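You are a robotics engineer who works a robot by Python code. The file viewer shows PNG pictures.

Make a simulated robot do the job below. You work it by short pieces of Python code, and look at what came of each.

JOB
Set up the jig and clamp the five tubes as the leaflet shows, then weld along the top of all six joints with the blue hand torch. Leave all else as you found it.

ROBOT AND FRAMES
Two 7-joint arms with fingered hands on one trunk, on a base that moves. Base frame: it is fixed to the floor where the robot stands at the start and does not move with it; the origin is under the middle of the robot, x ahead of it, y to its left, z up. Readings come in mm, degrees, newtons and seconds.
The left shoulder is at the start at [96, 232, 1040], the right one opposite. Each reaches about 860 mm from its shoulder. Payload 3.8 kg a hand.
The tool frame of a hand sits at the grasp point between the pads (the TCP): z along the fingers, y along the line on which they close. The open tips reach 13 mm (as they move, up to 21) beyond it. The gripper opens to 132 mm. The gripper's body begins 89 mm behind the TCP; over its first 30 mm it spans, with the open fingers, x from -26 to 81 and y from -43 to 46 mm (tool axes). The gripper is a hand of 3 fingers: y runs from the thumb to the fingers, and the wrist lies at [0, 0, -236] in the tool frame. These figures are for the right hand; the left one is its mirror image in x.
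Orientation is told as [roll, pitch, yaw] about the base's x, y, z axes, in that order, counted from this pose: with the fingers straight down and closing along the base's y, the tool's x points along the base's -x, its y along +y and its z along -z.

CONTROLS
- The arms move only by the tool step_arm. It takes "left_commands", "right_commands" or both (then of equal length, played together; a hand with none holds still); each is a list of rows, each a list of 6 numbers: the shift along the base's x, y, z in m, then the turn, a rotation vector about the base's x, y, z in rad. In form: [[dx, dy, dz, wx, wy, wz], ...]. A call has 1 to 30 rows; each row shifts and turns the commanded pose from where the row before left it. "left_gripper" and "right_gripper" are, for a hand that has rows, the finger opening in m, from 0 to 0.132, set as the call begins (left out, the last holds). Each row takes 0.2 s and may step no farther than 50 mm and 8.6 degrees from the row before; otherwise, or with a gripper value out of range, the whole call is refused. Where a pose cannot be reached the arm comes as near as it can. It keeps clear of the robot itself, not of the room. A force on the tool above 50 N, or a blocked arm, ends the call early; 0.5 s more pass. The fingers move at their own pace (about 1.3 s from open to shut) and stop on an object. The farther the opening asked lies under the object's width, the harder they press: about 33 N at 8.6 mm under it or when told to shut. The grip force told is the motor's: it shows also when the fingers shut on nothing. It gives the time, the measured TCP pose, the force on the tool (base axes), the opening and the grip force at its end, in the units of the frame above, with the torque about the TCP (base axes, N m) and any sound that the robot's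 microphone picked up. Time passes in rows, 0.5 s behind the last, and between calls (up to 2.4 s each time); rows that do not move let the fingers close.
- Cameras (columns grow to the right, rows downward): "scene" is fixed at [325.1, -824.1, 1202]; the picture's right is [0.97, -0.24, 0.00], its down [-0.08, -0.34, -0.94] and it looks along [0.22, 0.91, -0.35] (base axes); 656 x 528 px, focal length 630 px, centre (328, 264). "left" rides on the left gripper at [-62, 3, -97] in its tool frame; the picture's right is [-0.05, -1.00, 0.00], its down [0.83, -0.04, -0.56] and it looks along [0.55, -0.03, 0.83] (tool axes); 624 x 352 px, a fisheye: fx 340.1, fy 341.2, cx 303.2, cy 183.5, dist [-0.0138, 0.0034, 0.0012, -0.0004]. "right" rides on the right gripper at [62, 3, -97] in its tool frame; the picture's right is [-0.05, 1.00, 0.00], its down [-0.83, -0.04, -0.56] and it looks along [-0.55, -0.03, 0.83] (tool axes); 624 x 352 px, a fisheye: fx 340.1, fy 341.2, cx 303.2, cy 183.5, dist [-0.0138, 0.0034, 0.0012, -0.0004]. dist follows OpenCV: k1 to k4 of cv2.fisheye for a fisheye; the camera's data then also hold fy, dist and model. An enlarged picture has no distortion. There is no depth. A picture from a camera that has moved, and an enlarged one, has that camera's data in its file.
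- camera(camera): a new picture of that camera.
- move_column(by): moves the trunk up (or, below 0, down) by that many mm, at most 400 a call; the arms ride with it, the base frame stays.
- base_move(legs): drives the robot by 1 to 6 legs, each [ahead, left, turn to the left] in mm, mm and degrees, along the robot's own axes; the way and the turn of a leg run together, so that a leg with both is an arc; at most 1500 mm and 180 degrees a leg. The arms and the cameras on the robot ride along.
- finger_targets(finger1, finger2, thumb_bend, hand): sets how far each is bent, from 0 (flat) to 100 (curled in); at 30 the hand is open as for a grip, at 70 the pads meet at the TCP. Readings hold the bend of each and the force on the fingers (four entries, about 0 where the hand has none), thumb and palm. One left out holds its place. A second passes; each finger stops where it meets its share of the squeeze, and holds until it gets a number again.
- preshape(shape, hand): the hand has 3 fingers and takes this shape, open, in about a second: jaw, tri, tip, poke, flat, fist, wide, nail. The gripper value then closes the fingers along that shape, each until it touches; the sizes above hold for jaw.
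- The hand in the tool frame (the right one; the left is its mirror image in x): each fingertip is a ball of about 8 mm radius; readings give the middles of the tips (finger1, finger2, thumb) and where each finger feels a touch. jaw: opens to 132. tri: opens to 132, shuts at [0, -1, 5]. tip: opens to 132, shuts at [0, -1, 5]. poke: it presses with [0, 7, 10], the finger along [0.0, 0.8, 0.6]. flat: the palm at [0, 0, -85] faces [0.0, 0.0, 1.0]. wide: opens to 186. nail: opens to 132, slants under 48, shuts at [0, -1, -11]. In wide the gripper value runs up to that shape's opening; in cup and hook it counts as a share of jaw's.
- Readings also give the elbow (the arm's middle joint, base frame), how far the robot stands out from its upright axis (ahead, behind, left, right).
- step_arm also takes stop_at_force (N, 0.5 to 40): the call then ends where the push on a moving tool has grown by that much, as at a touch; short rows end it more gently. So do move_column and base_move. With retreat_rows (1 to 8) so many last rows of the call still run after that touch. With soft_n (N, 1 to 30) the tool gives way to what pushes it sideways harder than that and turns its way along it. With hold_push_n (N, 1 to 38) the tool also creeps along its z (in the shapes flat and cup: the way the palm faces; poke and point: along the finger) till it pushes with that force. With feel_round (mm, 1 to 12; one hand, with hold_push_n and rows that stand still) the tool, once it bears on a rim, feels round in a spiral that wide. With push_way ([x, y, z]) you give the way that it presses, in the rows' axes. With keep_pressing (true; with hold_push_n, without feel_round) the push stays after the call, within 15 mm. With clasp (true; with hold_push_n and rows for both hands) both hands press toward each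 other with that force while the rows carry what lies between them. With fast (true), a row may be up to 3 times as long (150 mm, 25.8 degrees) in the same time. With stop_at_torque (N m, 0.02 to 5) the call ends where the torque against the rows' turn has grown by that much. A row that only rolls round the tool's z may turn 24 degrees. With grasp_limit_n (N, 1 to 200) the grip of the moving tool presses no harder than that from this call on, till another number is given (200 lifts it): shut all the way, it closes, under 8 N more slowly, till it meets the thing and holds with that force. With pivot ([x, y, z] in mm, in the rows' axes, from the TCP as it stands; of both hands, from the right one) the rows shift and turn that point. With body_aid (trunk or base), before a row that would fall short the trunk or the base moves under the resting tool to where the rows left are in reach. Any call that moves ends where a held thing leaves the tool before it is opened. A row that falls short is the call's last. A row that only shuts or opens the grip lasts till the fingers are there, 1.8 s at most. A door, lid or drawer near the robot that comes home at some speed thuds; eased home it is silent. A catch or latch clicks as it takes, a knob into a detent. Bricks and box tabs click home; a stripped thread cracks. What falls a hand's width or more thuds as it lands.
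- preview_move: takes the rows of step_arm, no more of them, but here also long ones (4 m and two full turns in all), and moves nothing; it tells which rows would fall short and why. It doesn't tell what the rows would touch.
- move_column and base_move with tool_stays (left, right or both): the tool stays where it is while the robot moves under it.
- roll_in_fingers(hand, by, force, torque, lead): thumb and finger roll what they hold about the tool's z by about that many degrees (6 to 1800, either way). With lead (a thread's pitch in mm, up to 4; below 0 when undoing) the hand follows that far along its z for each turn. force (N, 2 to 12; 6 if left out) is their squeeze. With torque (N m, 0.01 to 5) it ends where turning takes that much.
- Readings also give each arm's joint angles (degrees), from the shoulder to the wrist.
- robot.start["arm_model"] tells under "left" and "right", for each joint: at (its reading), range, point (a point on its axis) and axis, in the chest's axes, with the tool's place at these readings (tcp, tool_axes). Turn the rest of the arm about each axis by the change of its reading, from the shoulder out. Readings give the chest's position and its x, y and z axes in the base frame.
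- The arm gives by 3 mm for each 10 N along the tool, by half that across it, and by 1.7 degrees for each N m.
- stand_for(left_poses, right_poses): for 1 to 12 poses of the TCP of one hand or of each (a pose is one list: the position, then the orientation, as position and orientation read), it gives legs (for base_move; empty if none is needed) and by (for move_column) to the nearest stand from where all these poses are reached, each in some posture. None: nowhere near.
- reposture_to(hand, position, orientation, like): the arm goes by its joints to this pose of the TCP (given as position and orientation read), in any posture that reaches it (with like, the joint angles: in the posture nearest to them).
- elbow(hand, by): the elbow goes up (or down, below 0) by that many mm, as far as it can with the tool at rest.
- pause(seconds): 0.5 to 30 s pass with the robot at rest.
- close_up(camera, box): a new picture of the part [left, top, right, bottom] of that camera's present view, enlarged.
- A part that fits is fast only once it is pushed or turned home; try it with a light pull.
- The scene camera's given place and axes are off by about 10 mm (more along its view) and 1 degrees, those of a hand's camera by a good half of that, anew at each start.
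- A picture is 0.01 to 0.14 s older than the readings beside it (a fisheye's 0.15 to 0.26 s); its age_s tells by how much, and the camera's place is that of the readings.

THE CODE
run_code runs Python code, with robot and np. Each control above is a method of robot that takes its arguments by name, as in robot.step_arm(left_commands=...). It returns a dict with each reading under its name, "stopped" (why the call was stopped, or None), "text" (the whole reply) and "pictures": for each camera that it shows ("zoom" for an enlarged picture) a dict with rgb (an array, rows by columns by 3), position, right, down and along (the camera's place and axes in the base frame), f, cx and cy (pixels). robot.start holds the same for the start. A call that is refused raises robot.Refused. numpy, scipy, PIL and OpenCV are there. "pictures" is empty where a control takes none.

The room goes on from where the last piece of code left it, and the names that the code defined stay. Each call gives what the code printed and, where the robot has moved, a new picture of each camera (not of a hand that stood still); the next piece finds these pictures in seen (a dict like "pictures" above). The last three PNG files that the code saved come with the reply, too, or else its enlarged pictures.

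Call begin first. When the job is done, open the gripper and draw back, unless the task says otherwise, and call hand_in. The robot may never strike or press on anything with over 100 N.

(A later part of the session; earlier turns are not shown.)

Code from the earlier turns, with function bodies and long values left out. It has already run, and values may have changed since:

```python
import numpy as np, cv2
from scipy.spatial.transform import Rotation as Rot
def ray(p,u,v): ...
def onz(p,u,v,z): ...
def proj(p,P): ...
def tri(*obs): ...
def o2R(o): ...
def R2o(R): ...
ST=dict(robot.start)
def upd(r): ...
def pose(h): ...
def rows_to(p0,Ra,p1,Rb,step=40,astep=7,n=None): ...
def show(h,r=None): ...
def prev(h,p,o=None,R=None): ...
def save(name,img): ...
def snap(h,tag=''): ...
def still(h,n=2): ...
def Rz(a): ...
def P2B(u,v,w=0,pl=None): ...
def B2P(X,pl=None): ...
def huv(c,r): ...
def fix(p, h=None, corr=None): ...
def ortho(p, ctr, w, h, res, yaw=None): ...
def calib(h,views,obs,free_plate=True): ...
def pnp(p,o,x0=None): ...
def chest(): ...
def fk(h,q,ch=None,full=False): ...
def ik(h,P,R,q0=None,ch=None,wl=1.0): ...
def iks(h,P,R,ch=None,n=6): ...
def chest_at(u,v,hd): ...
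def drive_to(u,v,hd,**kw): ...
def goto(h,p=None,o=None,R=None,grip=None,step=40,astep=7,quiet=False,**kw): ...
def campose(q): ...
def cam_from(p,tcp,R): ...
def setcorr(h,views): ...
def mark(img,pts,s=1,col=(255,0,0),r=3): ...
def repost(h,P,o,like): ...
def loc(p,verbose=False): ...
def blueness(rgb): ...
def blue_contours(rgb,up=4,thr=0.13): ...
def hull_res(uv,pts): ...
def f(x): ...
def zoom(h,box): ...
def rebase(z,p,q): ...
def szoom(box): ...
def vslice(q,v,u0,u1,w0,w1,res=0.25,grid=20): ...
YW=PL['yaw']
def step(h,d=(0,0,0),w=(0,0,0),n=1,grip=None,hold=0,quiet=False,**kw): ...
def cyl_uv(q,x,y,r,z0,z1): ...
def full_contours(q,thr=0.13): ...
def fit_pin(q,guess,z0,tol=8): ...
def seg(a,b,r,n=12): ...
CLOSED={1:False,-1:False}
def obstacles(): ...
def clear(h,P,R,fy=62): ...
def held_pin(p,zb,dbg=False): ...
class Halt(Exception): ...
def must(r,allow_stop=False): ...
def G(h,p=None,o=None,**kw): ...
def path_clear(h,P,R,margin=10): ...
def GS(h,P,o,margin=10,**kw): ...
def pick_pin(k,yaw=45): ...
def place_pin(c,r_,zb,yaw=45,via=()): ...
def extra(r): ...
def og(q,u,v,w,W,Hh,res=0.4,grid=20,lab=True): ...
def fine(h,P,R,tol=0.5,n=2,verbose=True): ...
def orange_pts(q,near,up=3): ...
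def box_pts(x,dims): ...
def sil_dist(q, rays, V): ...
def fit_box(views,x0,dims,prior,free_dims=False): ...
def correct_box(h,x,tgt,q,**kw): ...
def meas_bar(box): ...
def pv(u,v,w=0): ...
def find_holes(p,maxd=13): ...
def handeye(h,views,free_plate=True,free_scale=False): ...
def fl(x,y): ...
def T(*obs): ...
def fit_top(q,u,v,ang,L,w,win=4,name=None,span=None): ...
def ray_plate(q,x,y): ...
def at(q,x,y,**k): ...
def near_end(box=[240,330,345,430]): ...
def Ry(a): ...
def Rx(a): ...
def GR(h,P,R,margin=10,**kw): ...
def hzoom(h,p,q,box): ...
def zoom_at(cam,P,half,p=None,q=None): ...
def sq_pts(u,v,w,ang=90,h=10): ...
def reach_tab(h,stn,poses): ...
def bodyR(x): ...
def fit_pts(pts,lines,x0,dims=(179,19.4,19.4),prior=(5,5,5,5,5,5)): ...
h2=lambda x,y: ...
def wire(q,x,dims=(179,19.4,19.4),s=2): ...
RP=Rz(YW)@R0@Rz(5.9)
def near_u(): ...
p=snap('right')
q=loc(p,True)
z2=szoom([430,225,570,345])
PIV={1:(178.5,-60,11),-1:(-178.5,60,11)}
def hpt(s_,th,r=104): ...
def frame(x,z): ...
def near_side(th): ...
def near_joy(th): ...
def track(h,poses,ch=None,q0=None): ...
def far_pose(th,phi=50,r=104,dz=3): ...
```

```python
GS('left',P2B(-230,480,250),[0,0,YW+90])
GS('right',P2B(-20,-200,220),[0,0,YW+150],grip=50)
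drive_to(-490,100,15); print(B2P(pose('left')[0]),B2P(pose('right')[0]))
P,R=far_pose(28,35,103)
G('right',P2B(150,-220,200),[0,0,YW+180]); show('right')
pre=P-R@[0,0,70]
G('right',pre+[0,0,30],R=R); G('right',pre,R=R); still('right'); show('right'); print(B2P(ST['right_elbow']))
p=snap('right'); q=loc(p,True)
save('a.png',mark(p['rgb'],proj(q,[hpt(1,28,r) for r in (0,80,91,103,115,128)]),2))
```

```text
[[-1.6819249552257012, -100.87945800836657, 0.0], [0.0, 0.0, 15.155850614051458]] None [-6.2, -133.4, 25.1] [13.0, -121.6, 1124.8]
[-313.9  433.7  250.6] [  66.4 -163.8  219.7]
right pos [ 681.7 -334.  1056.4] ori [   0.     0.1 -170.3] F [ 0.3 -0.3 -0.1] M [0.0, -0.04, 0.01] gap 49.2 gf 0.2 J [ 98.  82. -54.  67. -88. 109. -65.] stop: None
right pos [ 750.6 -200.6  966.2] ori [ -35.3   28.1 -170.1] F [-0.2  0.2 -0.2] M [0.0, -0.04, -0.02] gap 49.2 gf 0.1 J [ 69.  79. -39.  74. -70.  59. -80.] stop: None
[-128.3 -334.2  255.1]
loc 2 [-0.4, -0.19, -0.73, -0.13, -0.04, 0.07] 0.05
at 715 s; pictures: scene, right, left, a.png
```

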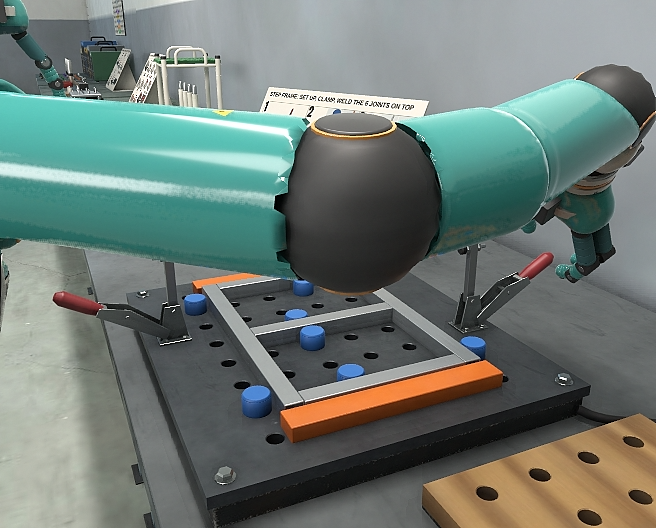

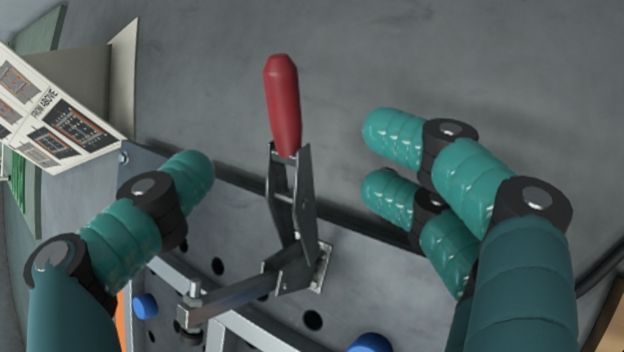

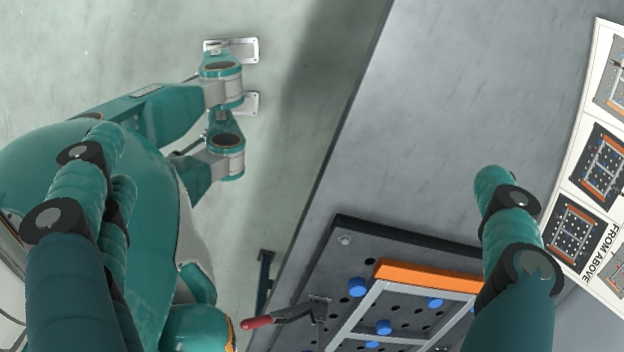

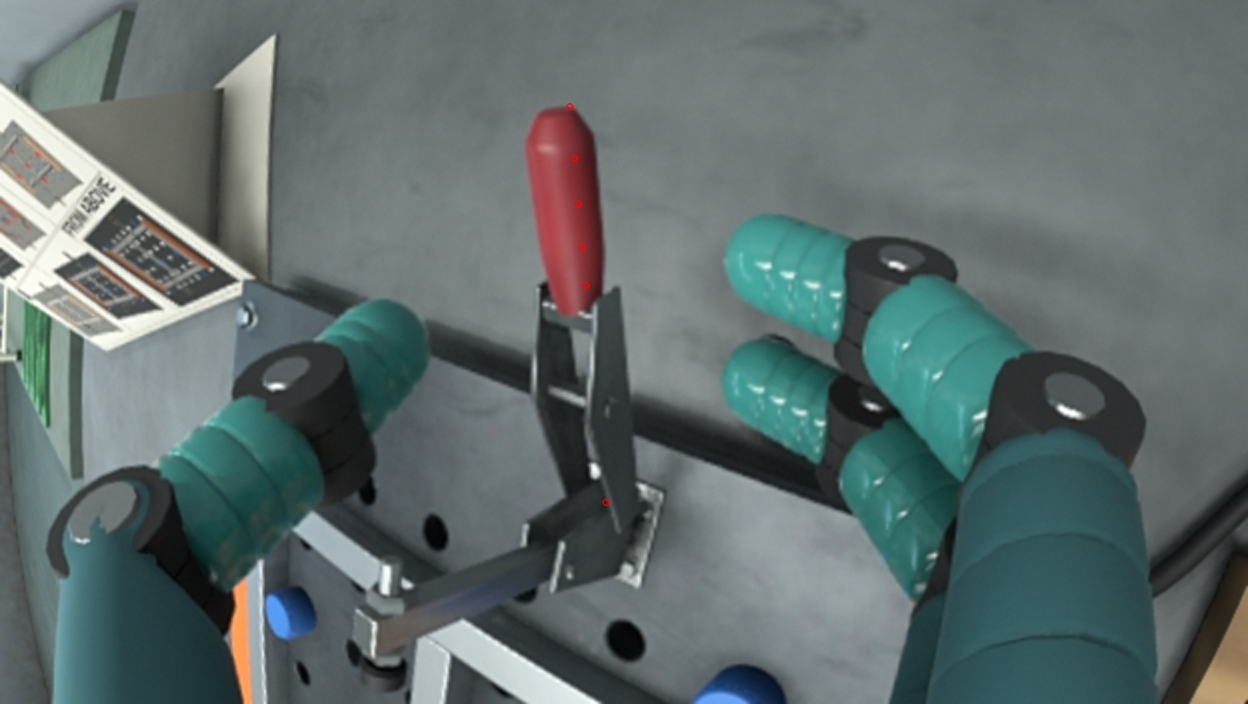

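```python
for xy in [(559,108),(561,148),(568,230),(574,300)]: 
    X=at(q,*h2(*xy),v=-60); print(X,np.hypot(X[0]-178.5,X[2]-11),np.degrees(np.arctan2(X[2]-11,X[0]-178.5)))
z2=szoom([500,235,570,300]); save('b.png',z2['rgb'])
print(at(q,*h2(607,411),v=-73),at(q,*h2(570,574),v=-70))
```

```text
[290.1 -60.   74.7] 128.48749575978852 29.712360180378
[281.2 -60.   70.7] 118.80161985857481 30.159464783749534
[262.4 -60.   61.1] 97.71429451356853 30.831469749788347
[244.9 -60.   52.2] 78.19583858385269 31.834735513341492
[218.1 -73.   45.5] [165.4 -70.   40.8]
at 715 s; pictures: b.png
```

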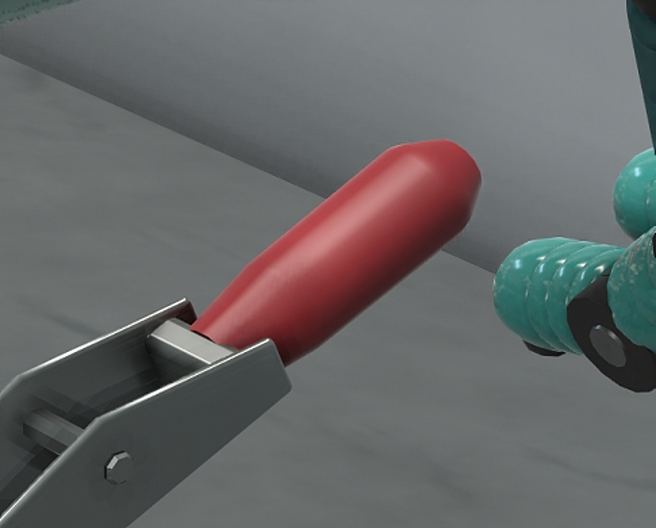

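```python
PIV={1:(178,-60,13),-1:(-178,60,13)}
P,R=far_pose(28.5,35,104)
must(goto('right',P,R=R,step=8,stop_at_force=4))
step('right',n=1,grip=0,hold=3,grasp_limit_n=22); print(ST['right_fingertips'])
def arc(h,fn,t0,t1,dt=2,**kw):
    n=int(np.ceil(abs(t1-t0)/dt)); ts=np.linspace(t0,t1,n+1); rows=[]
    for a,b in zip(ts[:-1],ts[1:]):
        (Pa,Ra),(Pb,Rb)=fn(a),fn(b); rows.append([float(x) for x in np.r_[(Pb-Pa)/1000,Rot.from_matrix(Rb@Ra.T).as_rotvec()]])
    r=upd(robot.step_arm(**{h+'_commands':rows+[[0.]*6]*2},**kw)); return r
def clamp_report(h,s_,r):
    P,R=pose(h); X=B2P(P+R@[0,0,3]); u,v,w=PIV[s_]; th=np.degrees(np.arctan2(X[2]-w,s_*(X[0]-u))); rad=np.hypot(X[0]-u,X[2]-w)
    F=Rz(YW).T@np.array(ST[h+'_force']); c,s=np.cos(np.radians(th)),np.sin(np.radians(th))
    print('th %.1f r %.1f v %.1f | F resist %.1f radial %.1f side %.1f'%(th,rad,X[1],F@[s_*s,0,-c],F@[s_*c,0,s],F[1]),'M',ST[h+'_moment'],'gap',ST[h+'_finger_gap'],'elbow',B2P(ST[h+'_elbow']),np.round(ST[h+'_joint angles']),r['stopped'],extra(r) or '')
    return th
fn=lambda t:far_pose(t,35,104)
for a,b in [(28.5,34),(34,44),(44,56)]:
    r=arc('right',fn,a,b,stop_at_force=15); clamp_report('right',1,r)
    if r['stopped']: break
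```

```text
right pos [ 766.7 -158.1  920.2] ori [ -35.    28.5 -169.7] F [0.  0.6 0.4] M [-0.01, 0.02, -0.01] gap 49.2 gf 0.1 J [ 72.  71. -42.  68. -75.  55. -81.] stop: None
right pos [ 767.9 -158.1  919.4] ori [ -35.1   28.5 -169.8] F [ 1.3  0.5 -0.2] M [-0.01, 0.0, 0.0] gap 11.8 gf 21.7 J [ 72.  71. -42.  68. -75.  55. -81.] stop: None
[[12.2, 11.1, 4.4], [-11.7, 11.4, 5.1], [-0.2, -16.7, 5.0]]
th 35.3 r 104.1 v -61.5 | F resist 1.2 radial -0.8 side 2.9 M [0.02, -0.05, 0.02] gap 11.1 elbow [-120.9 -318.9  235.9] [ 69.  75. -44.  75. -75.  48. -80.] None 
th 44.5 r 103.2 v -60.4 | F resist 0.7 radial 0.8 side 2.5 M [0.0, -0.03, 0.0] gap 11.0 elbow [-143.8 -348.   239.7] [ 63.  80. -42.  87. -81.  35. -76.] None 
th 57.0 r 103.7 v -59.7 | F resist 0.7 radial -0.6 side 2.6 M [0.01, 0.0, -0.01] gap 11.0 elbow [-166.3 -366.6  254. ] [ 56.  86. -43.  98. -96.  18. -66.] None
at 725 s; pictures: scene, right
```

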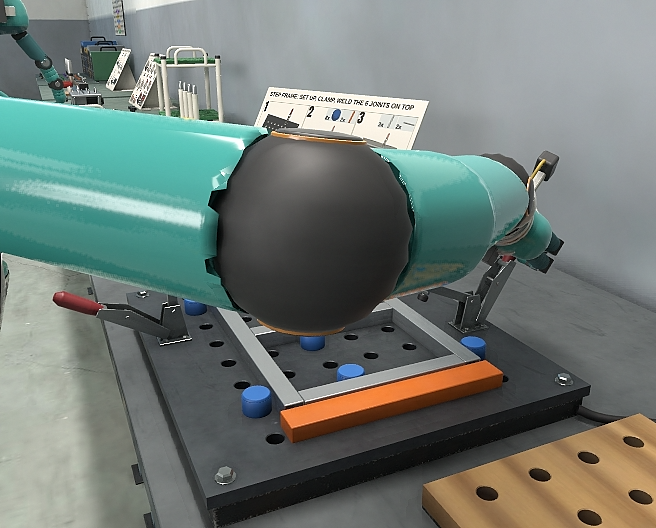

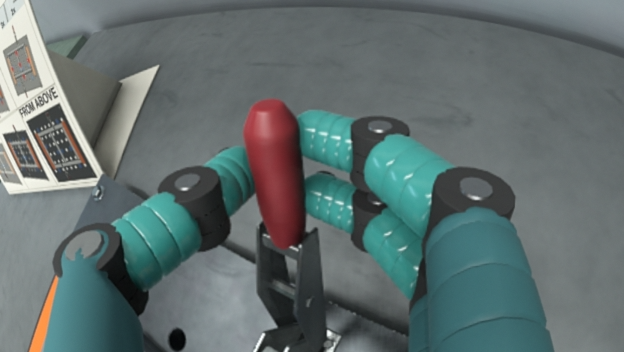

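```python
step('right',n=1,hold=1,grasp_limit_n=33,quiet=True)
for a,b in [(56,64),(64,72),(72,78)]:
    r=arc('right',fn,a,b,stop_at_force=15); th=clamp_report('right',1,r); tc=b
    if r['stopped']: break
z2=szoom([410,215,530,345]); save('b.png',z2['rgb'])
```

```text
th 64.5 r 103.2 v -59.0 | F resist 0.2 radial -1.8 side 3.2 M [-0.02, -0.04, 0.02] gap 11.9 elbow [-184.7 -377.8  241.5] [  46.   86.  -34.  103. -121.   14.  -48.] None 
th 72.4 r 102.9 v -59.6 | F resist 0.5 radial -3.5 side 3.9 M [-0.01, -0.03, 0.06] gap 12.0 elbow [-209.8 -388.5  192.8] [  33.   79.  -18.  107. -138.   15.  -44.] None 
th 78.8 r 103.1 v -59.6 | F resist -0.8 radial -4.2 side 4.3 M [-0.06, -0.02, 0.04] gap 12.0 elbow [-226.8 -387.6  160.7] [  26.   72.  -11.  109. -147.   14.  -45.] None
at 729 s; pictures: scene, right, b.png
```

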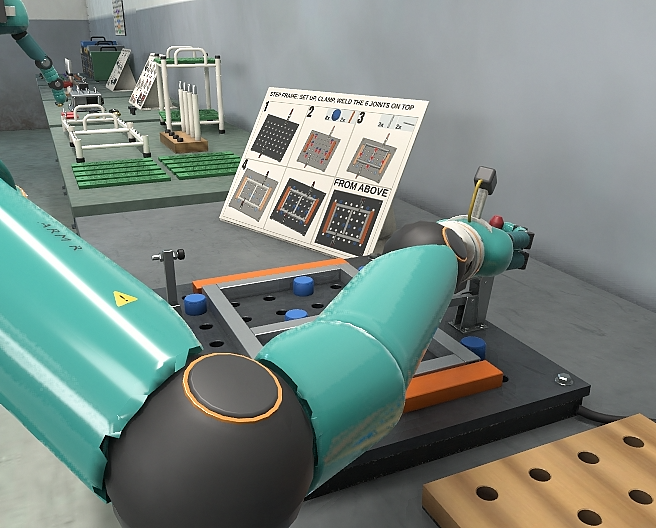

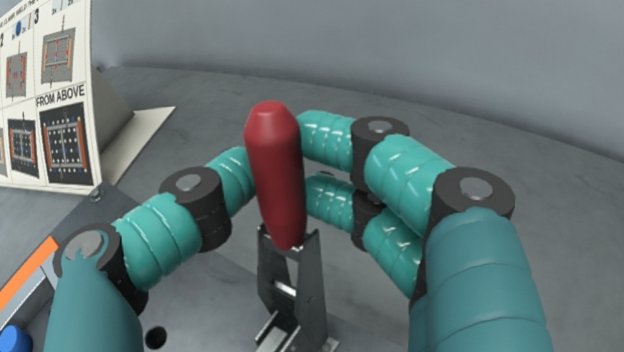

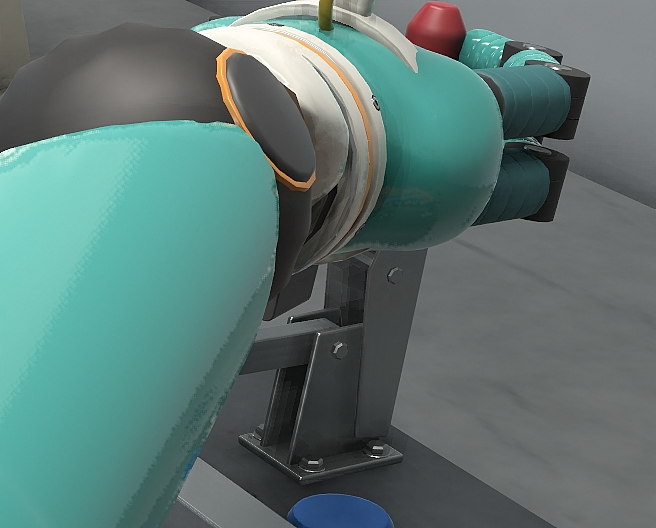

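```python
step('right',pv(-0.2,0.7,-0.8),n=1,quiet=True)
for a,b in [(78,82),(82,85),(85,88),(88,90)]:
    r=arc('right',fn,a,b,dt=1,stop_at_force=30); th=clamp_report('right',1,r); tc=b
    if r['stopped']: break
z2=szoom([410,215,530,345]); save('b.png',z2['rgb'])
```

```text
th 83.8 r 103.4 v -60.3 | F resist -3.1 radial -3.8 side 3.7 M [-0.04, -0.1, 0.05] gap 12.1 elbow [-242.7 -377.5  126.8] [  23.   66.   -5.  111. -145.   14.  -55.] None 
th 86.7 r 102.2 v -59.4 | F resist -2.1 radial -2.6 side 3.9 M [-0.04, -0.05, 0.04] gap 12.1 elbow [-252.2 -371.8  107.2] [  21.   63.   -3.  111. -144.   14.  -61.] None {'heard': 'click'}
th 87.0 r 102.2 v -61.8 | F resist 7.2 radial -2.4 side 4.7 M [0.02, 0.05, 0.0] gap 12.0 elbow [-260.2 -363.5   88.4] [  20.   58.   -0.  112. -143.   13.  -68.] None 
th 87.2 r 102.2 v -61.8 | F resist 12.4 radial -2.5 side 4.8 M [-0.02, 0.07, -0.05] gap 11.4 elbow [-261.1 -362.8   80.4] [  20.   57.   -0.  111. -144.   11.  -70.] None
at 735 s; pictures: scene, right, b.png
```

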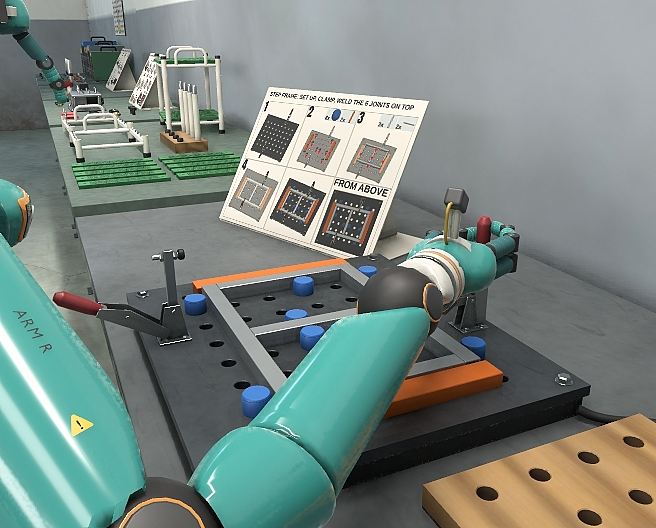

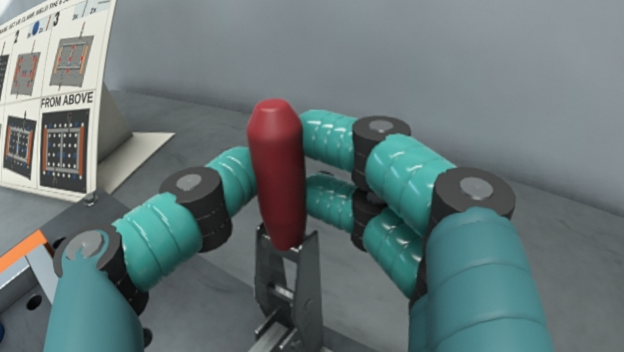

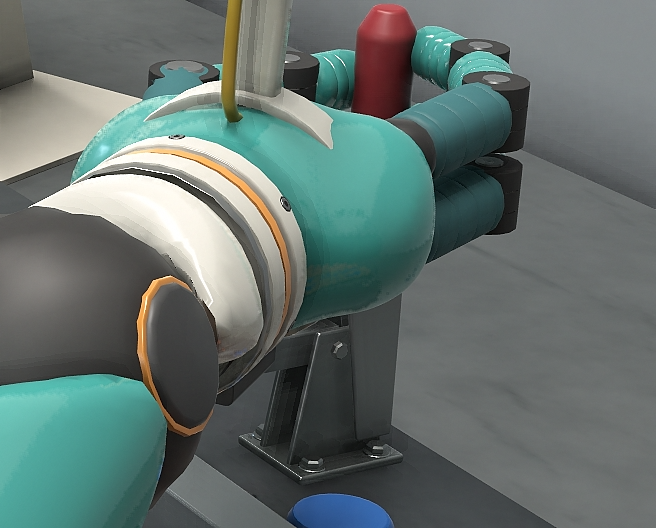

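```python
r=arc('right',fn,90,86.5,dt=2); clamp_report('right',1,r)
step('right',n=1,hold=3,grip=50,quiet=True)
r=step('right',[0,0,30],n=3,stop_at_force=6); print(B2P(ST['right_elbow']))
r=step('right',[0,0,40],pv(0,15,0),n=4,stop_at_force=6); print(B2P(ST['right_elbow']))
CLOSED[1]=True
P,R=far_pose(45,35)
G('right',P2B(150,-120,215),R=R); show('right'); print(B2P(ST['right_elbow']))
G('right',P2B(40,-200,220),[0,0,YW+150]); show('right'); print(B2P(ST['right_elbow']))
```

```text
th 86.7 r 102.2 v -61.8 | F resist 0.6 radial -3.0 side 4.2 M [-0.04, -0.04, 0.02] gap 11.4 elbow [-255.5 -369.6   95.1] [  20.   59.   -1.  112. -141.   14.  -68.] None 
right pos [ 682.2 -172.6 1002.9] ori [ -28.6   86.3 -163.6] F [ 0.3 -0.3  0.4] M [-0.01, 0.0, 0.01] gap 49.6 gf 0.0 J [  22.   62.    2.  114. -139.   18.  -66.] stop: None
[-247.5 -368.   105.2]
right pos [ 682.5 -173.  1041.5] ori [ -34.1   71.5 -169.4] F [ 0.1 -0.4  0.2] M [0.0, 0.0, 0.01] gap 49.6 gf 0.1 J [  28.   75.    2.  115. -122.   31.  -58.] stop: None
[-222.6 -390.6  179.6]
right pos [ 659.9 -235.4 1070.5] ori [ -35.1   45.1 -169.8] F [ 0.3 -0.5 -0.5] M [0.0, 0.0, 0.03] gap 49.6 gf 0.1 J [ 23.  92.  13. 106. -78.  50. -69.] stop: None
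[-234.8 -412.2  275.4]
right pos [ 565.4 -331.8 1073.7] ori [  0.   -0.1 159.9] F [ 0.2  0.1 -0.1] M [-0.04, 0.01, 0.02] gap 49.6 gf 0.0 J [  5. 133.  14.  93. -49.  83. -32.] stop: None
[-233.2 -319.9  471.4]
at 746 s; pictures: scene, right
```

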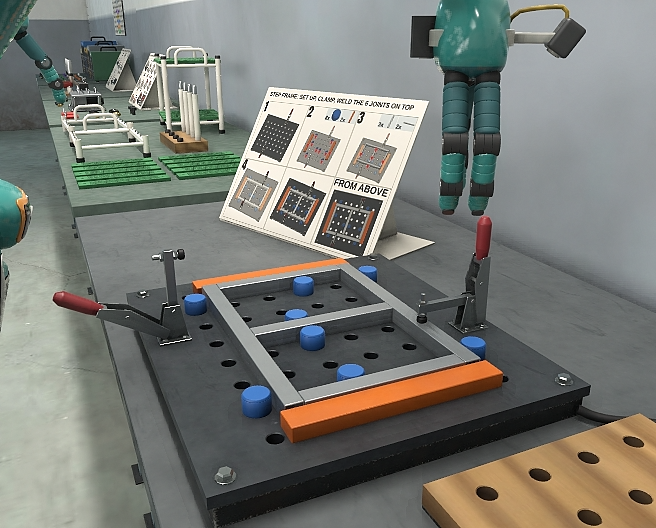

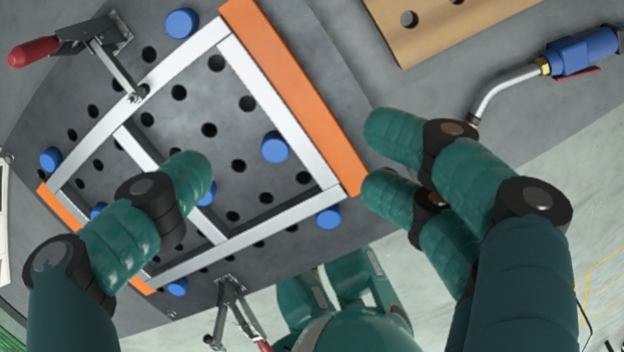

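```python
def near_pose(th,phi=75,r=104,dz=3):
    c,s=np.cos(np.radians(th)),np.sin(np.radians(th)); f=np.radians(phi)
    R=frame([-c,0,s],np.cos(f)*np.array([-s,0,-c])+np.sin(f)*np.array([0,1,0])); return hpt(-1,th,r)-R@[0,0,dz],R
G('right',P2B(-50,-250,220),[0,0,YW+70]); show('right')
drive_to(-650,280,0); print(B2P(pose('left')[0]),B2P(pose('right')[0]))
track('right',[near_pose(t) for t in (28,50,70,88)],q0=[42,88,-56,98,6,71,80])
P,R=near_pose(28.5); pre=P-R@[0,0,60]; print(B2P(pre))
prev('right',pre+[0,0,60],R=R)
```

```text
right pos [ 489.8 -400.5 1075.2] ori [-0.2 -0.1 79.8] F [ 0.5  0.2 -0.1] M [0.02, 0.04, 0.01] gap 49.6 gf 0.1 J [ 52. 135. -30. 112. -51.  83.  46.] stop: None
[[-107.17124560743791, 218.45322008975725, 0.0], [0.0, 0.0, -15.14414938594854]] None [-195.4, 26.0, 9.8] [-174.6, 29.1, 1127.5]
[-390.2  562.6  251.4] [-314.5 -168.8  220.8]
    [57, 92, -66, 102, -5, 67, 90] 0.0 42 elbow [-480.8 -258.7  271.9]
    [74, 88, -80, 94, 0, 75, 112] 0.0 40 elbow [-446.5 -244.5  280.8]
    [84, 82, -91, 83, 6, 84, 130] 0.0 31 elbow [-408.6 -223.4  282.1]
    [90, 75, -100, 72, 14, 92, 145] 0.0 23 elbow [-373.2 -197.2  275.5]
[-261.6   -0.9   77. ]
every row is in reach
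right fingertips at the last pose, as now bent (base frame): [[237.0, -176.0, 1024.0], [258.0, -172.0, 1013.0], [220.0, -198.0, 962.0]]
at 752 s; pictures: scene, right, left
```

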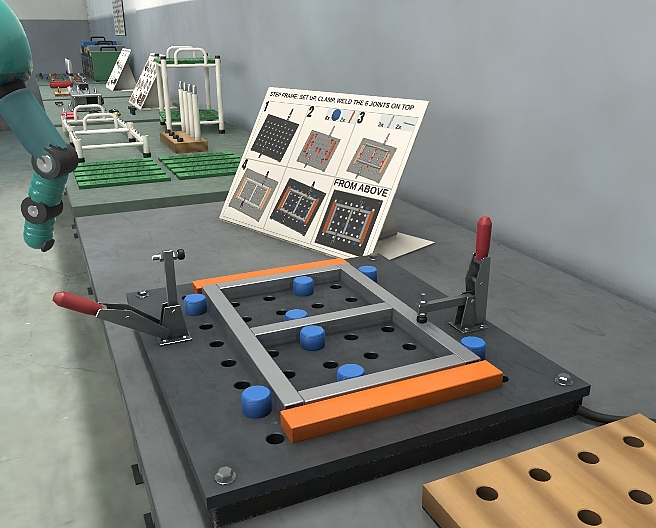

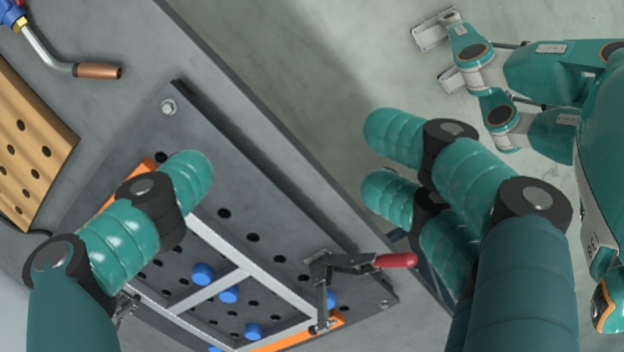

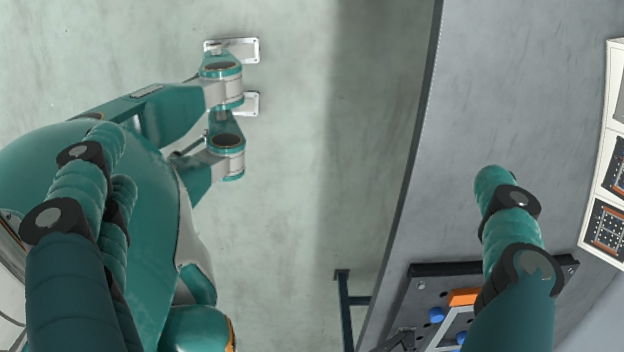

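```python
G('right',pre+[0,0,60],R=R); G('right',pre,R=R,step=20); still('right'); show('right'); print(B2P(ST['right_elbow']))
p=snap('right'); q=loc(p,True)
save('a.png',mark(p['rgb'],proj(q,[hpt(-1,28.5,r) for r in (0,80,92,104,116,128)]),2))
```

```text
right pos [ 233.4 -190.6  932.7] ori [75.  28.6 10.1] F [-0.2  0.   0.2] M [0.02, 0.0, -0.04] gap 49.6 gf 0.1 J [-58. 138.  23.  85.  29.  86.  63.] stop: None
[-417.  -193.   363.9]
loc 0 [0.0, 0.0, 0.0, 0.0, 0.0, 0.0] None
at 758 s; pictures: scene, right, a.png
```

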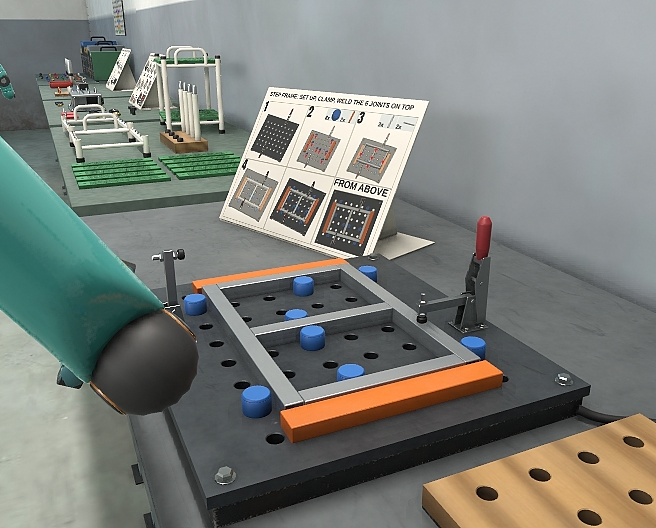

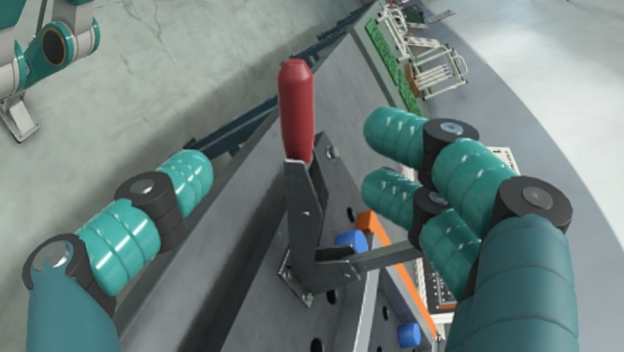

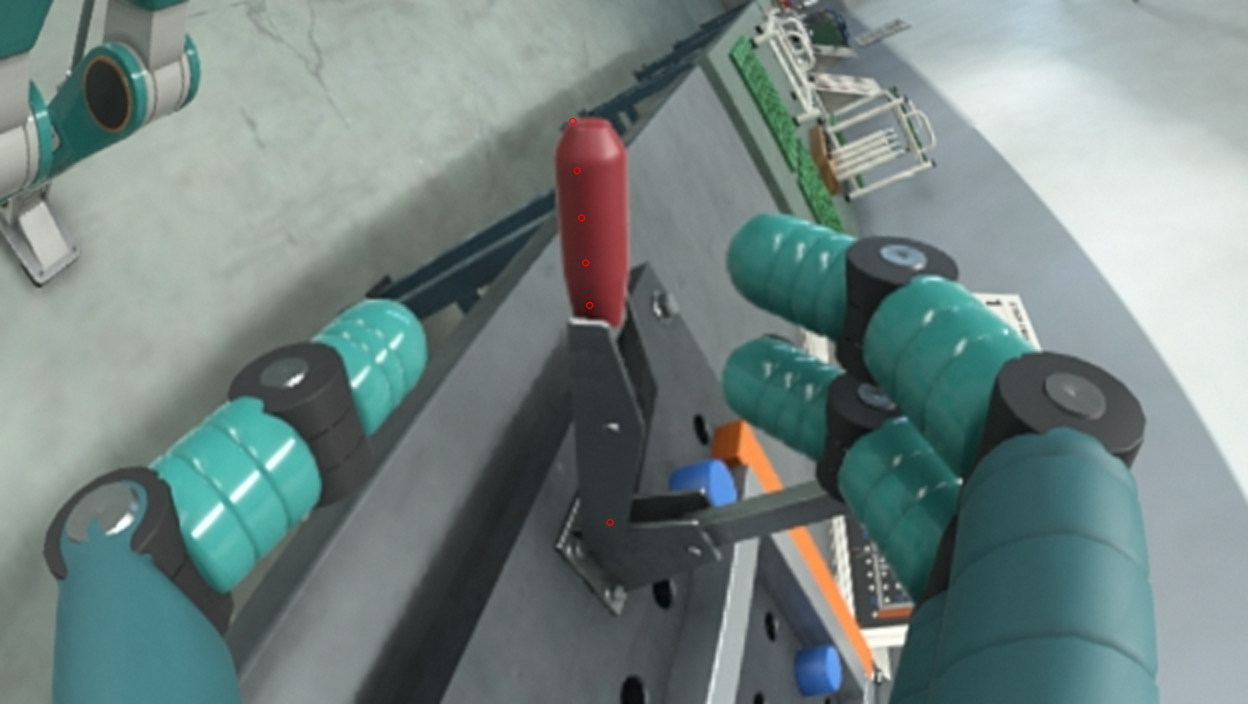

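```python
r=upd(robot.elbow(hand='right',by=-110)); show('right',r); print(B2P(ST['right_elbow']))
PIV[-1]=(-178,60,12)
fn=lambda t:near_pose(t,75,103.5)
P,R=fn(30.3)
must(goto('right',P,R=R,step=8,stop_at_force=4))
step('right',n=1,grip=0,hold=3,grasp_limit_n=25); print(ST['right_fingertips'])
for a,b in [(30.3,36),(36,48),(48,62),(62,76)]:
    r=arc('right',fn,a,b,stop_at_force=15); th=clamp_report('right',-1,r); tc=b
    if r['stopped'] or abs(th-b)>4: break
```

```text
right pos [ 233.5 -190.7  933.1] ori [75.  28.6 10.1] F [0.4 0.2 1.4] M [0.01, -0.01, -0.02] gap 49.7 gf 0.1 J [-64. 132.  37.  85.  21.  83.  70.] stop: None
[-440.8 -212.3  349.9]
right pos [ 219.9 -133.   917.7] ori [74.9 30.6 10. ] F [-0.3  0.5 -0.6] M [0.01, -0.01, 0.01] gap 49.7 gf 0.0 J [-62. 138.  33.  92.  28.  75.  66.] stop: None
right pos [ 217.7 -130.3  917.7] ori [75.  30.4 10.2] F [0.5 4.9 0.1] M [0.02, 0.0, 0.0] gap 11.2 gf 25.2 J [-62. 138.  33.  93.  28.  75.  66.] stop: None
[[11.4, 12.7, 5.2], [-11.4, 12.7, 4.0], [-0.1, -11.8, 2.7]]
th 35.3 r 103.5 v 63.9 | F resist 1.4 radial -0.6 side 4.2 M [-0.01, 0.02, 0.01] gap 11.1 elbow [-406.1 -184.9  357. ] [-61. 140.  32.  90.  28.  78.  72.] None 
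th 47.5 r 103.0 v 63.4 | F resist 0.0 radial 1.4 side 6.1 M [0.02, 0.09, 0.01] gap 10.9 elbow [-393.5 -171.2  358.2] [-60. 144.  31.  85.  31.  84.  86.] None 
th 62.1 r 103.1 v 64.1 | F resist 0.4 radial 1.8 side 5.6 M [0.0, 0.05, -0.03] gap 10.7 elbow [-377.5 -155.7  343.5] [-64. 147.  34.  77.  33.  92. 102.] None 
th 67.9 r 103.2 v 63.7 | F resist 1.0 radial -3.6 side 6.9 M [0.0, 0.08, -0.03] gap 10.5 elbow [-375.  -159.   333.5] [-66. 147.  38.  74.  32.  93. 110.] None {'right hand out of reach, approached as far as the arm can': 'row 4 (row 4: joint 1, 2 at its end (1 is at the shoulder); short by 5.0 mm and 2.0 degrees)'}
at 771 s; pictures: scene, right
```

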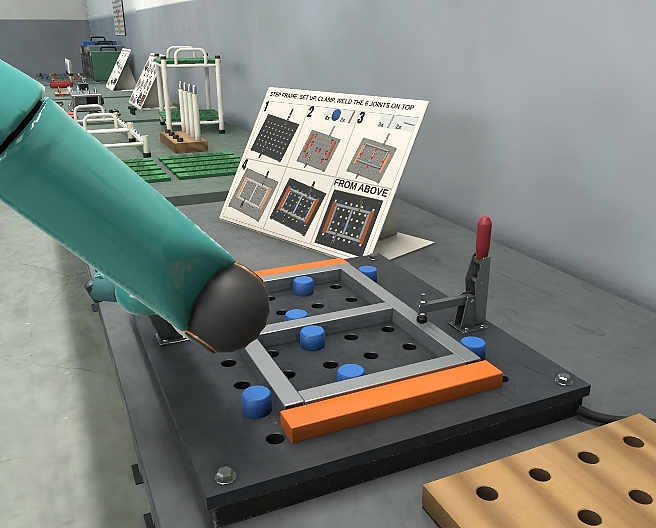

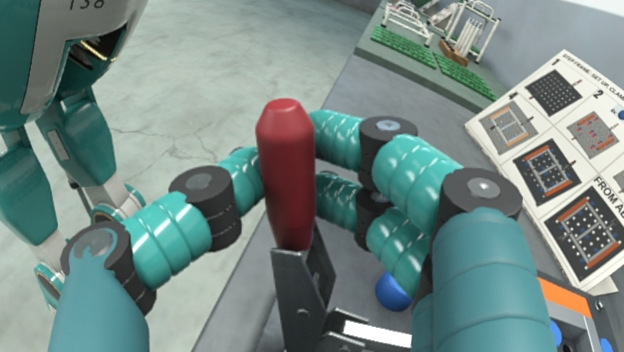

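```python
step('right',n=1,hold=3,grip=50)
P0,R0_=pose('right')
r=step('right',R0_@np.array([0,0,-50.]),n=4,stop_at_force=5)
r=goto('right',P2B(-260,-40,230),R=near_pose(50)[1])
z1=szoom([40,190,250,362]); save('a.png',vslice(z1,60,-320,-80,-10,160))
```

```text
right pos [ 268.9 -120.8  962.5] ori [74.  68.   9.2] F [ 0.  -0.6 -0.1] M [0.0, 0.0, -0.03] gap 50.2 gf 0.0 J [-66. 147.  38.  74.  32.  93. 110.] stop: None
right pos [ 272.6 -137.2  964.2] ori [74.  68.   9.1] F [ 0.4 -0.8  0.2] M [0.0, 0.05, -0.01] gap 50.2 gf 0.0 J [-66. 147.  38.  72.  32.  95. 111.] stop: None
   {'right hand out of reach, approached as far as the arm can': 'row 2 (row 2: joint 1, 2 at its end (1 is at the shoulder); short by 13.0 mm and 0.0 degrees)'}
right pos [ 242.8 -228.7 1084.1] ori [74.8 50.1  9.6] F [-0.1  0.5 -0.2] M [-0.03, 0.0, 0.0] gap 49.9 gf 0.0 J [-42. 123.  34.  80.  16.  98. 113.] stop: None
at 776 s; pictures: scene, right, a.png
```

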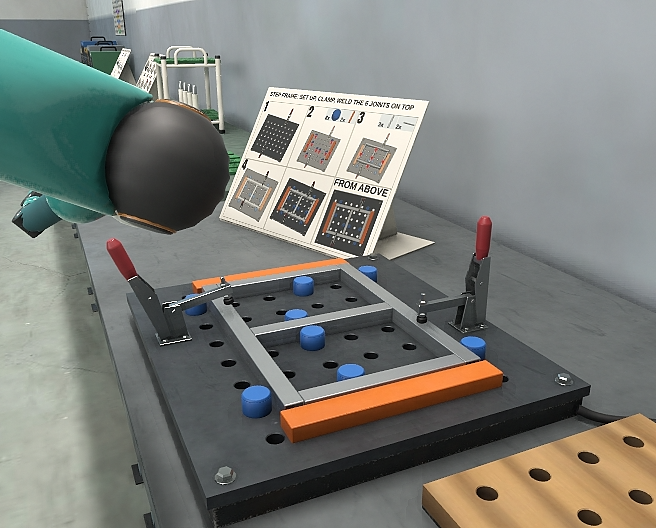

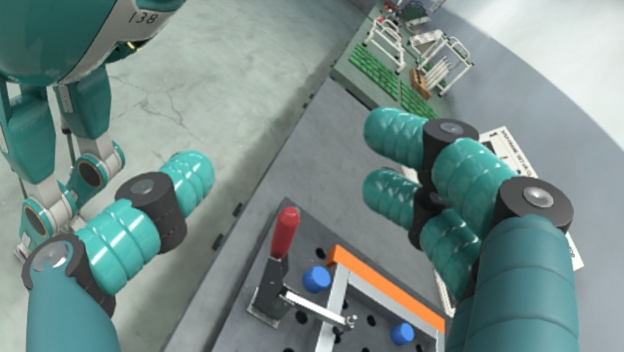

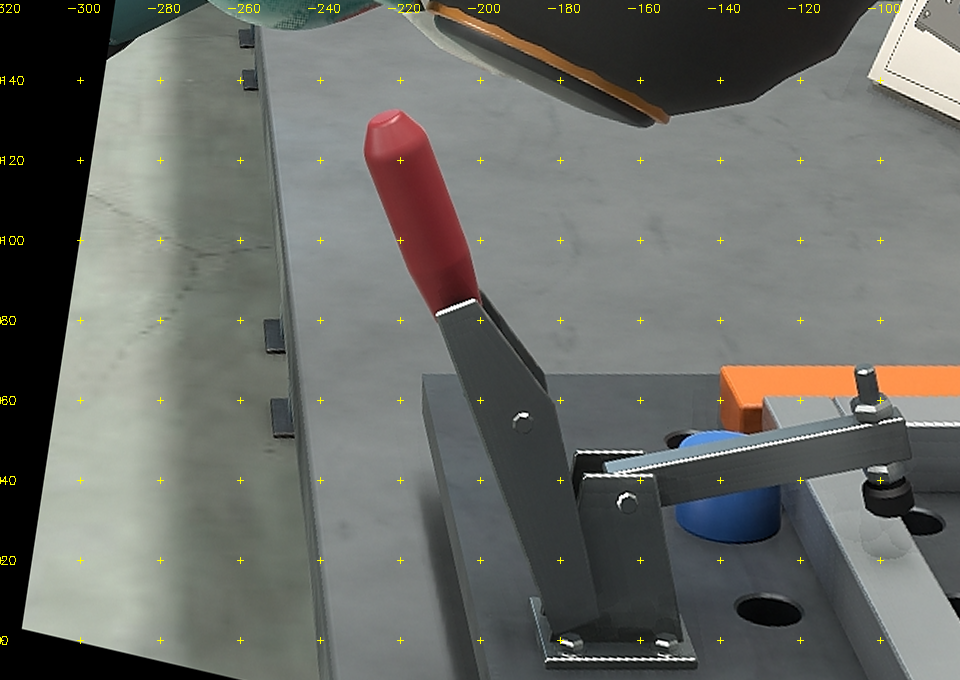

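```python
Rm=near_pose(60)[1]; Pm=P2B(-260,-40,310)
G('right',Pm,R=Rm)
q_,e,m=ik('right',Pm,Rm,[84,88,-85,90,0,80,120]); print(np.round(q_),e,m)
repost('right',Pm,R2o(Rm),q_)
P,R=fn(68.9); pre=P-R@[0,0,60]
G('right',pre+[0,0,70],R=R); G('right',pre,R=R,step=20); show('right'); print(B2P(ST['right_elbow']))
must(goto('right',P,R=R,step=8,stop_at_force=4))
step('right',n=1,grip=0,hold=3,grasp_limit_n=25); print(ST['right_fingertips'])
for a,b in [(68.9,76),(76,82),(82,85),(85,88),(88,89.5)]:
    r=arc('right',fn,a,b,dt=1.5,stop_at_force=20); th=clamp_report('right',-1,r); tc=b
    if r['stopped'] or abs(th-b)>4: break
```

```text
[ 98. 105. -83.  86.   8. 100. 144.] 0.0046823638804108616 15.498530111087774
right pos [ 243.  -227.7 1166.3] ori [74.9 59.9  9.7] F [-0.1  1.1 -0.2] M [-0.02, -0.01, 0.01] gap 49.9 gf 0.1 J [ 94. 104. -79.  86.   7.  99. 144.] stop: None
right pos [ 292.8 -177.5  968.7] ori [75.  68.7 10.1] F [-1.3 -0.6  0.1] M [-0.01, -0.04, 0.01] gap 49.9 gf 0.0 J [ 79.  81. -85.  71.   4.  95. 130.] stop: None
[-413.1 -222.7  268.4]
right pos [ 271.9 -124.7  963.8] ori [74.9 68.8 10. ] F [0.4 0.  0. ] M [-0.01, -0.02, 0.0] gap 49.9 gf 0.0 J [ 79.  82. -84.  83.   3.  84. 131.] stop: None
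right pos [ 271.7 -124.2  963.8] ori [74.9 68.7 10. ] F [-1.6  0.9 -0.3] M [0.06, 0.02, 0.02] gap 13.2 gf 24.3 J [ 79.  82. -84.  84.   3.  83. 131.] stop: None
[[11.2, 11.9, 4.9], [-11.3, 12.4, 5.4], [-0.6, -15.1, 3.1]]
th 75.9 r 104.8 v 61.2 | F resist 0.1 radial 0.9 side 2.9 M [-0.01, -0.01, -0.02] gap 13.2 elbow [-402.  -217.3  262.4] [ 80.  79. -85.  79.   5.  86. 138.] None 
th 82.0 r 103.9 v 60.6 | F resist -1.9 radial 1.8 side 1.9 M [0.01, 0.04, -0.03] gap 13.1 elbow [-391.6 -210.   262. ] [ 81.  77. -86.  75.   6.  89. 144.] None 
th 85.8 r 103.8 v 59.9 | F resist -3.0 radial 3.0 side 2.7 M [-0.06, 0.07, -0.05] gap 13.1 elbow [-385.7 -204.6  261. ] [ 81.  75. -86.  73.   7.  90. 147.] None 
th 88.3 r 103.9 v 61.6 | F resist -1.4 radial -0.0 side 1.5 M [0.0, 0.02, -0.01] gap 13.1 elbow [-383.  -204.6  255.4] [ 82.  74. -87.  72.   8.  91. 150.] None 
th 89.8 r 102.9 v 60.8 | F resist 0.8 radial -0.5 side 2.2 M [0.03, 0.02, 0.0] gap 13.1 elbow [-384.  -205.4  255.2] [ 82.  74. -87.  71.   8.  91. 151.] None {'heard': 'click'}
at 795 s; pictures: scene, right
```

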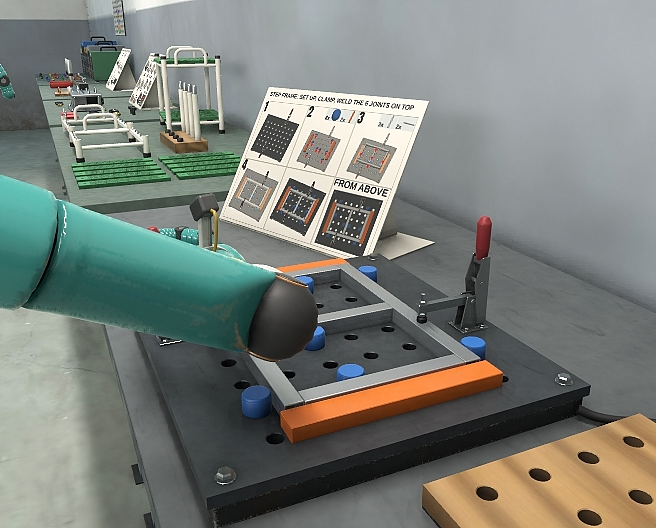

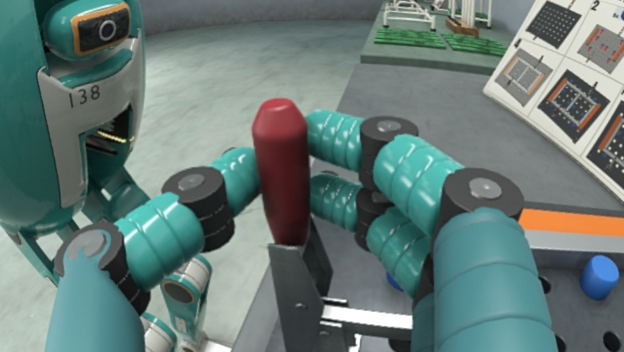

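```python
r=arc('right',fn,89.5,92.5,dt=1,stop_at_force=10); clamp_report('right',-1,r)
r=arc('right',fn,92,90,dt=2); clamp_report('right',-1,r)
step('right',n=1,hold=3,grip=50,quiet=True)
P0,R0_=pose('right')
must(step('right',R0_@np.array([0,0,-45.])+[0,0,15],n=4,stop_at_force=5))
CLOSED[-1]=True
G('right',P2B(-220,-40,230),R=near_pose(70)[1])
G('right',P2B(-150,-130,230),[0,0,YW+70]); show('right')
z1=szoom([110,190,270,362]); z2=szoom([400,205,530,345])
save('a.png',np.hstack([vslice(z1,60,-220,-70,-10,150),vslice(z2,-60,70,220,-10,150)]))
```

```text
th 89.8 r 103.6 v 61.6 | F resist 10.3 radial 0.2 side 1.6 M [0.07, -0.12, 0.06] gap 12.9 elbow [-374.  -197.4  256.8] [ 83.  73. -90.  69.  10.  93. 153.] None 
th 90.0 r 103.4 v 60.7 | F resist 2.1 radial -0.2 side 2.7 M [-0.04, -0.02, 0.05] gap 12.9 elbow [-380.1 -198.6  256.5] [ 83.  74. -90.  70.  10.  92. 151.] None 
right pos [ 328.2 -159.2  984. ] ori [-101.8   89.6 -166.9] F [-0.8 -0.2  0.3] M [0.05, -0.02, -0.02] gap 50.4 gf 0.0 J [ 83.  73. -89.  60.  10. 102. 154.] stop: None
right pos [ 292.3 -233.5 1087.2] ori [65.9 55.9 15.2] F [-0.9  0.3  0.8] M [0.03, 0.02, 0.02] gap 50.9 gf 0.0 J [ 107.   83. -106.   61.    2.  115.  125.] stop: None
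  !!! SHORT 99.1 121.5 ['time_s: 804.7', 'right hand out of reach, approached as far as the arm can: row 4 (row 4: joint 6 at its end (1 is at the shoulder); short by 5.0 mm and 7.0 degrees)', "right joints allow a turn about the tool's z of: [50.0, -310.0]", 'trunk travel left (down, up): [-426.0, 56.0]', 'robot x, y, heading: [-195.3, 26.0, 9.8]', 'stands out: [596.0, 280.0, 600.0, 603.0]', 'chest position: [-175.2, 30.0, 1129.7]', 'chest axes: [[0.9276, 0.1615, -0.3369], [-0.1717, 0.9852, -0.0002], [0.3319, 0.058, 0.9415]]']
Traceback (most recent call last):
  File "code108", line 9, in <module>
    G('right',P2B(-150,-130,230),[0,0,YW+70]); show('right')
    ~^^^^^^^^^^^^^^^^^^^^^^^^^^^^^^^^^^^^^^^^
  File "code33", line 7, in G
    kw.setdefault('quiet',True); return must(goto(h,p,o,**kw))
                                        ~~~~^^^^^^^^^^^^^^^^^^
  File "code33", line 4, in must
    if r.get('short') or (r['stopped'] and not allow_stop): raise Halt(str(r['stopped']))
                                                            ^^^^^^^^^^^^^^^^^^^^^^^^^^^^^
Halt: None
at 805 s; pictures: scene, right
```

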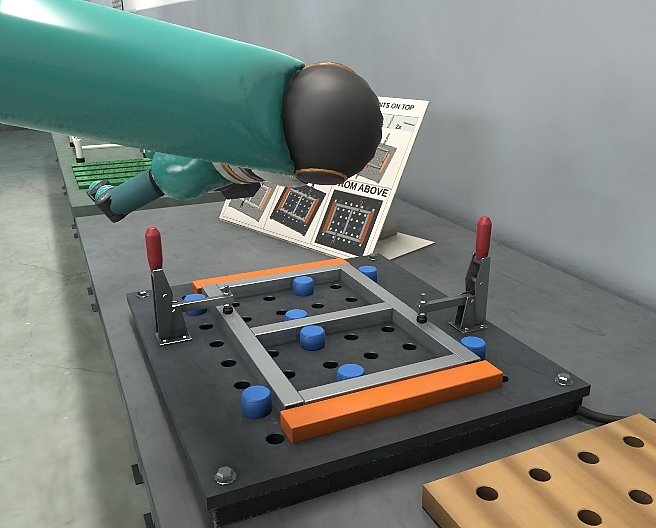

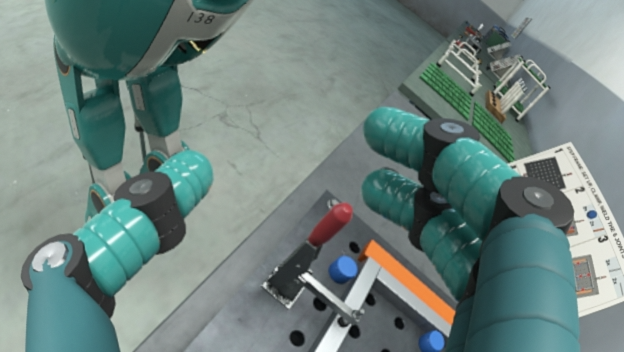

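```python
r=goto('right',P2B(-290,-60,230),R=near_pose(40)[1]); 
r=goto('right',P2B(-280,-120,220),[0,0,YW+40]); 
z1=szoom([110,190,270,362]); z2=szoom([400,205,530,345])
save('a.png',np.hstack([vslice(z1,60,-220,-70,-10,150),vslice(z2,-60,70,220,-10,150)]))
```

```text
right pos [ 219.1 -254.  1085.9] ori [74.4 39.8  9.6] F [ 1.  -0.4 -0.1] M [0.0, -0.06, 0.01] gap 50.9 gf 0.2 J [ 105.  109. -104.   91.    2.   96.  111.] stop: None
right pos [ 238.  -310.5 1074.3] ori [ 0.  -0.1 49.9] F [0.1 0.9 0.1] M [-0.06, 0.01, 0.02] gap 50.9 gf 0.1 J [120. 110. -80. 114. -67. 101.  83.] stop: None
at 809 s; pictures: scene, right, a.png
```

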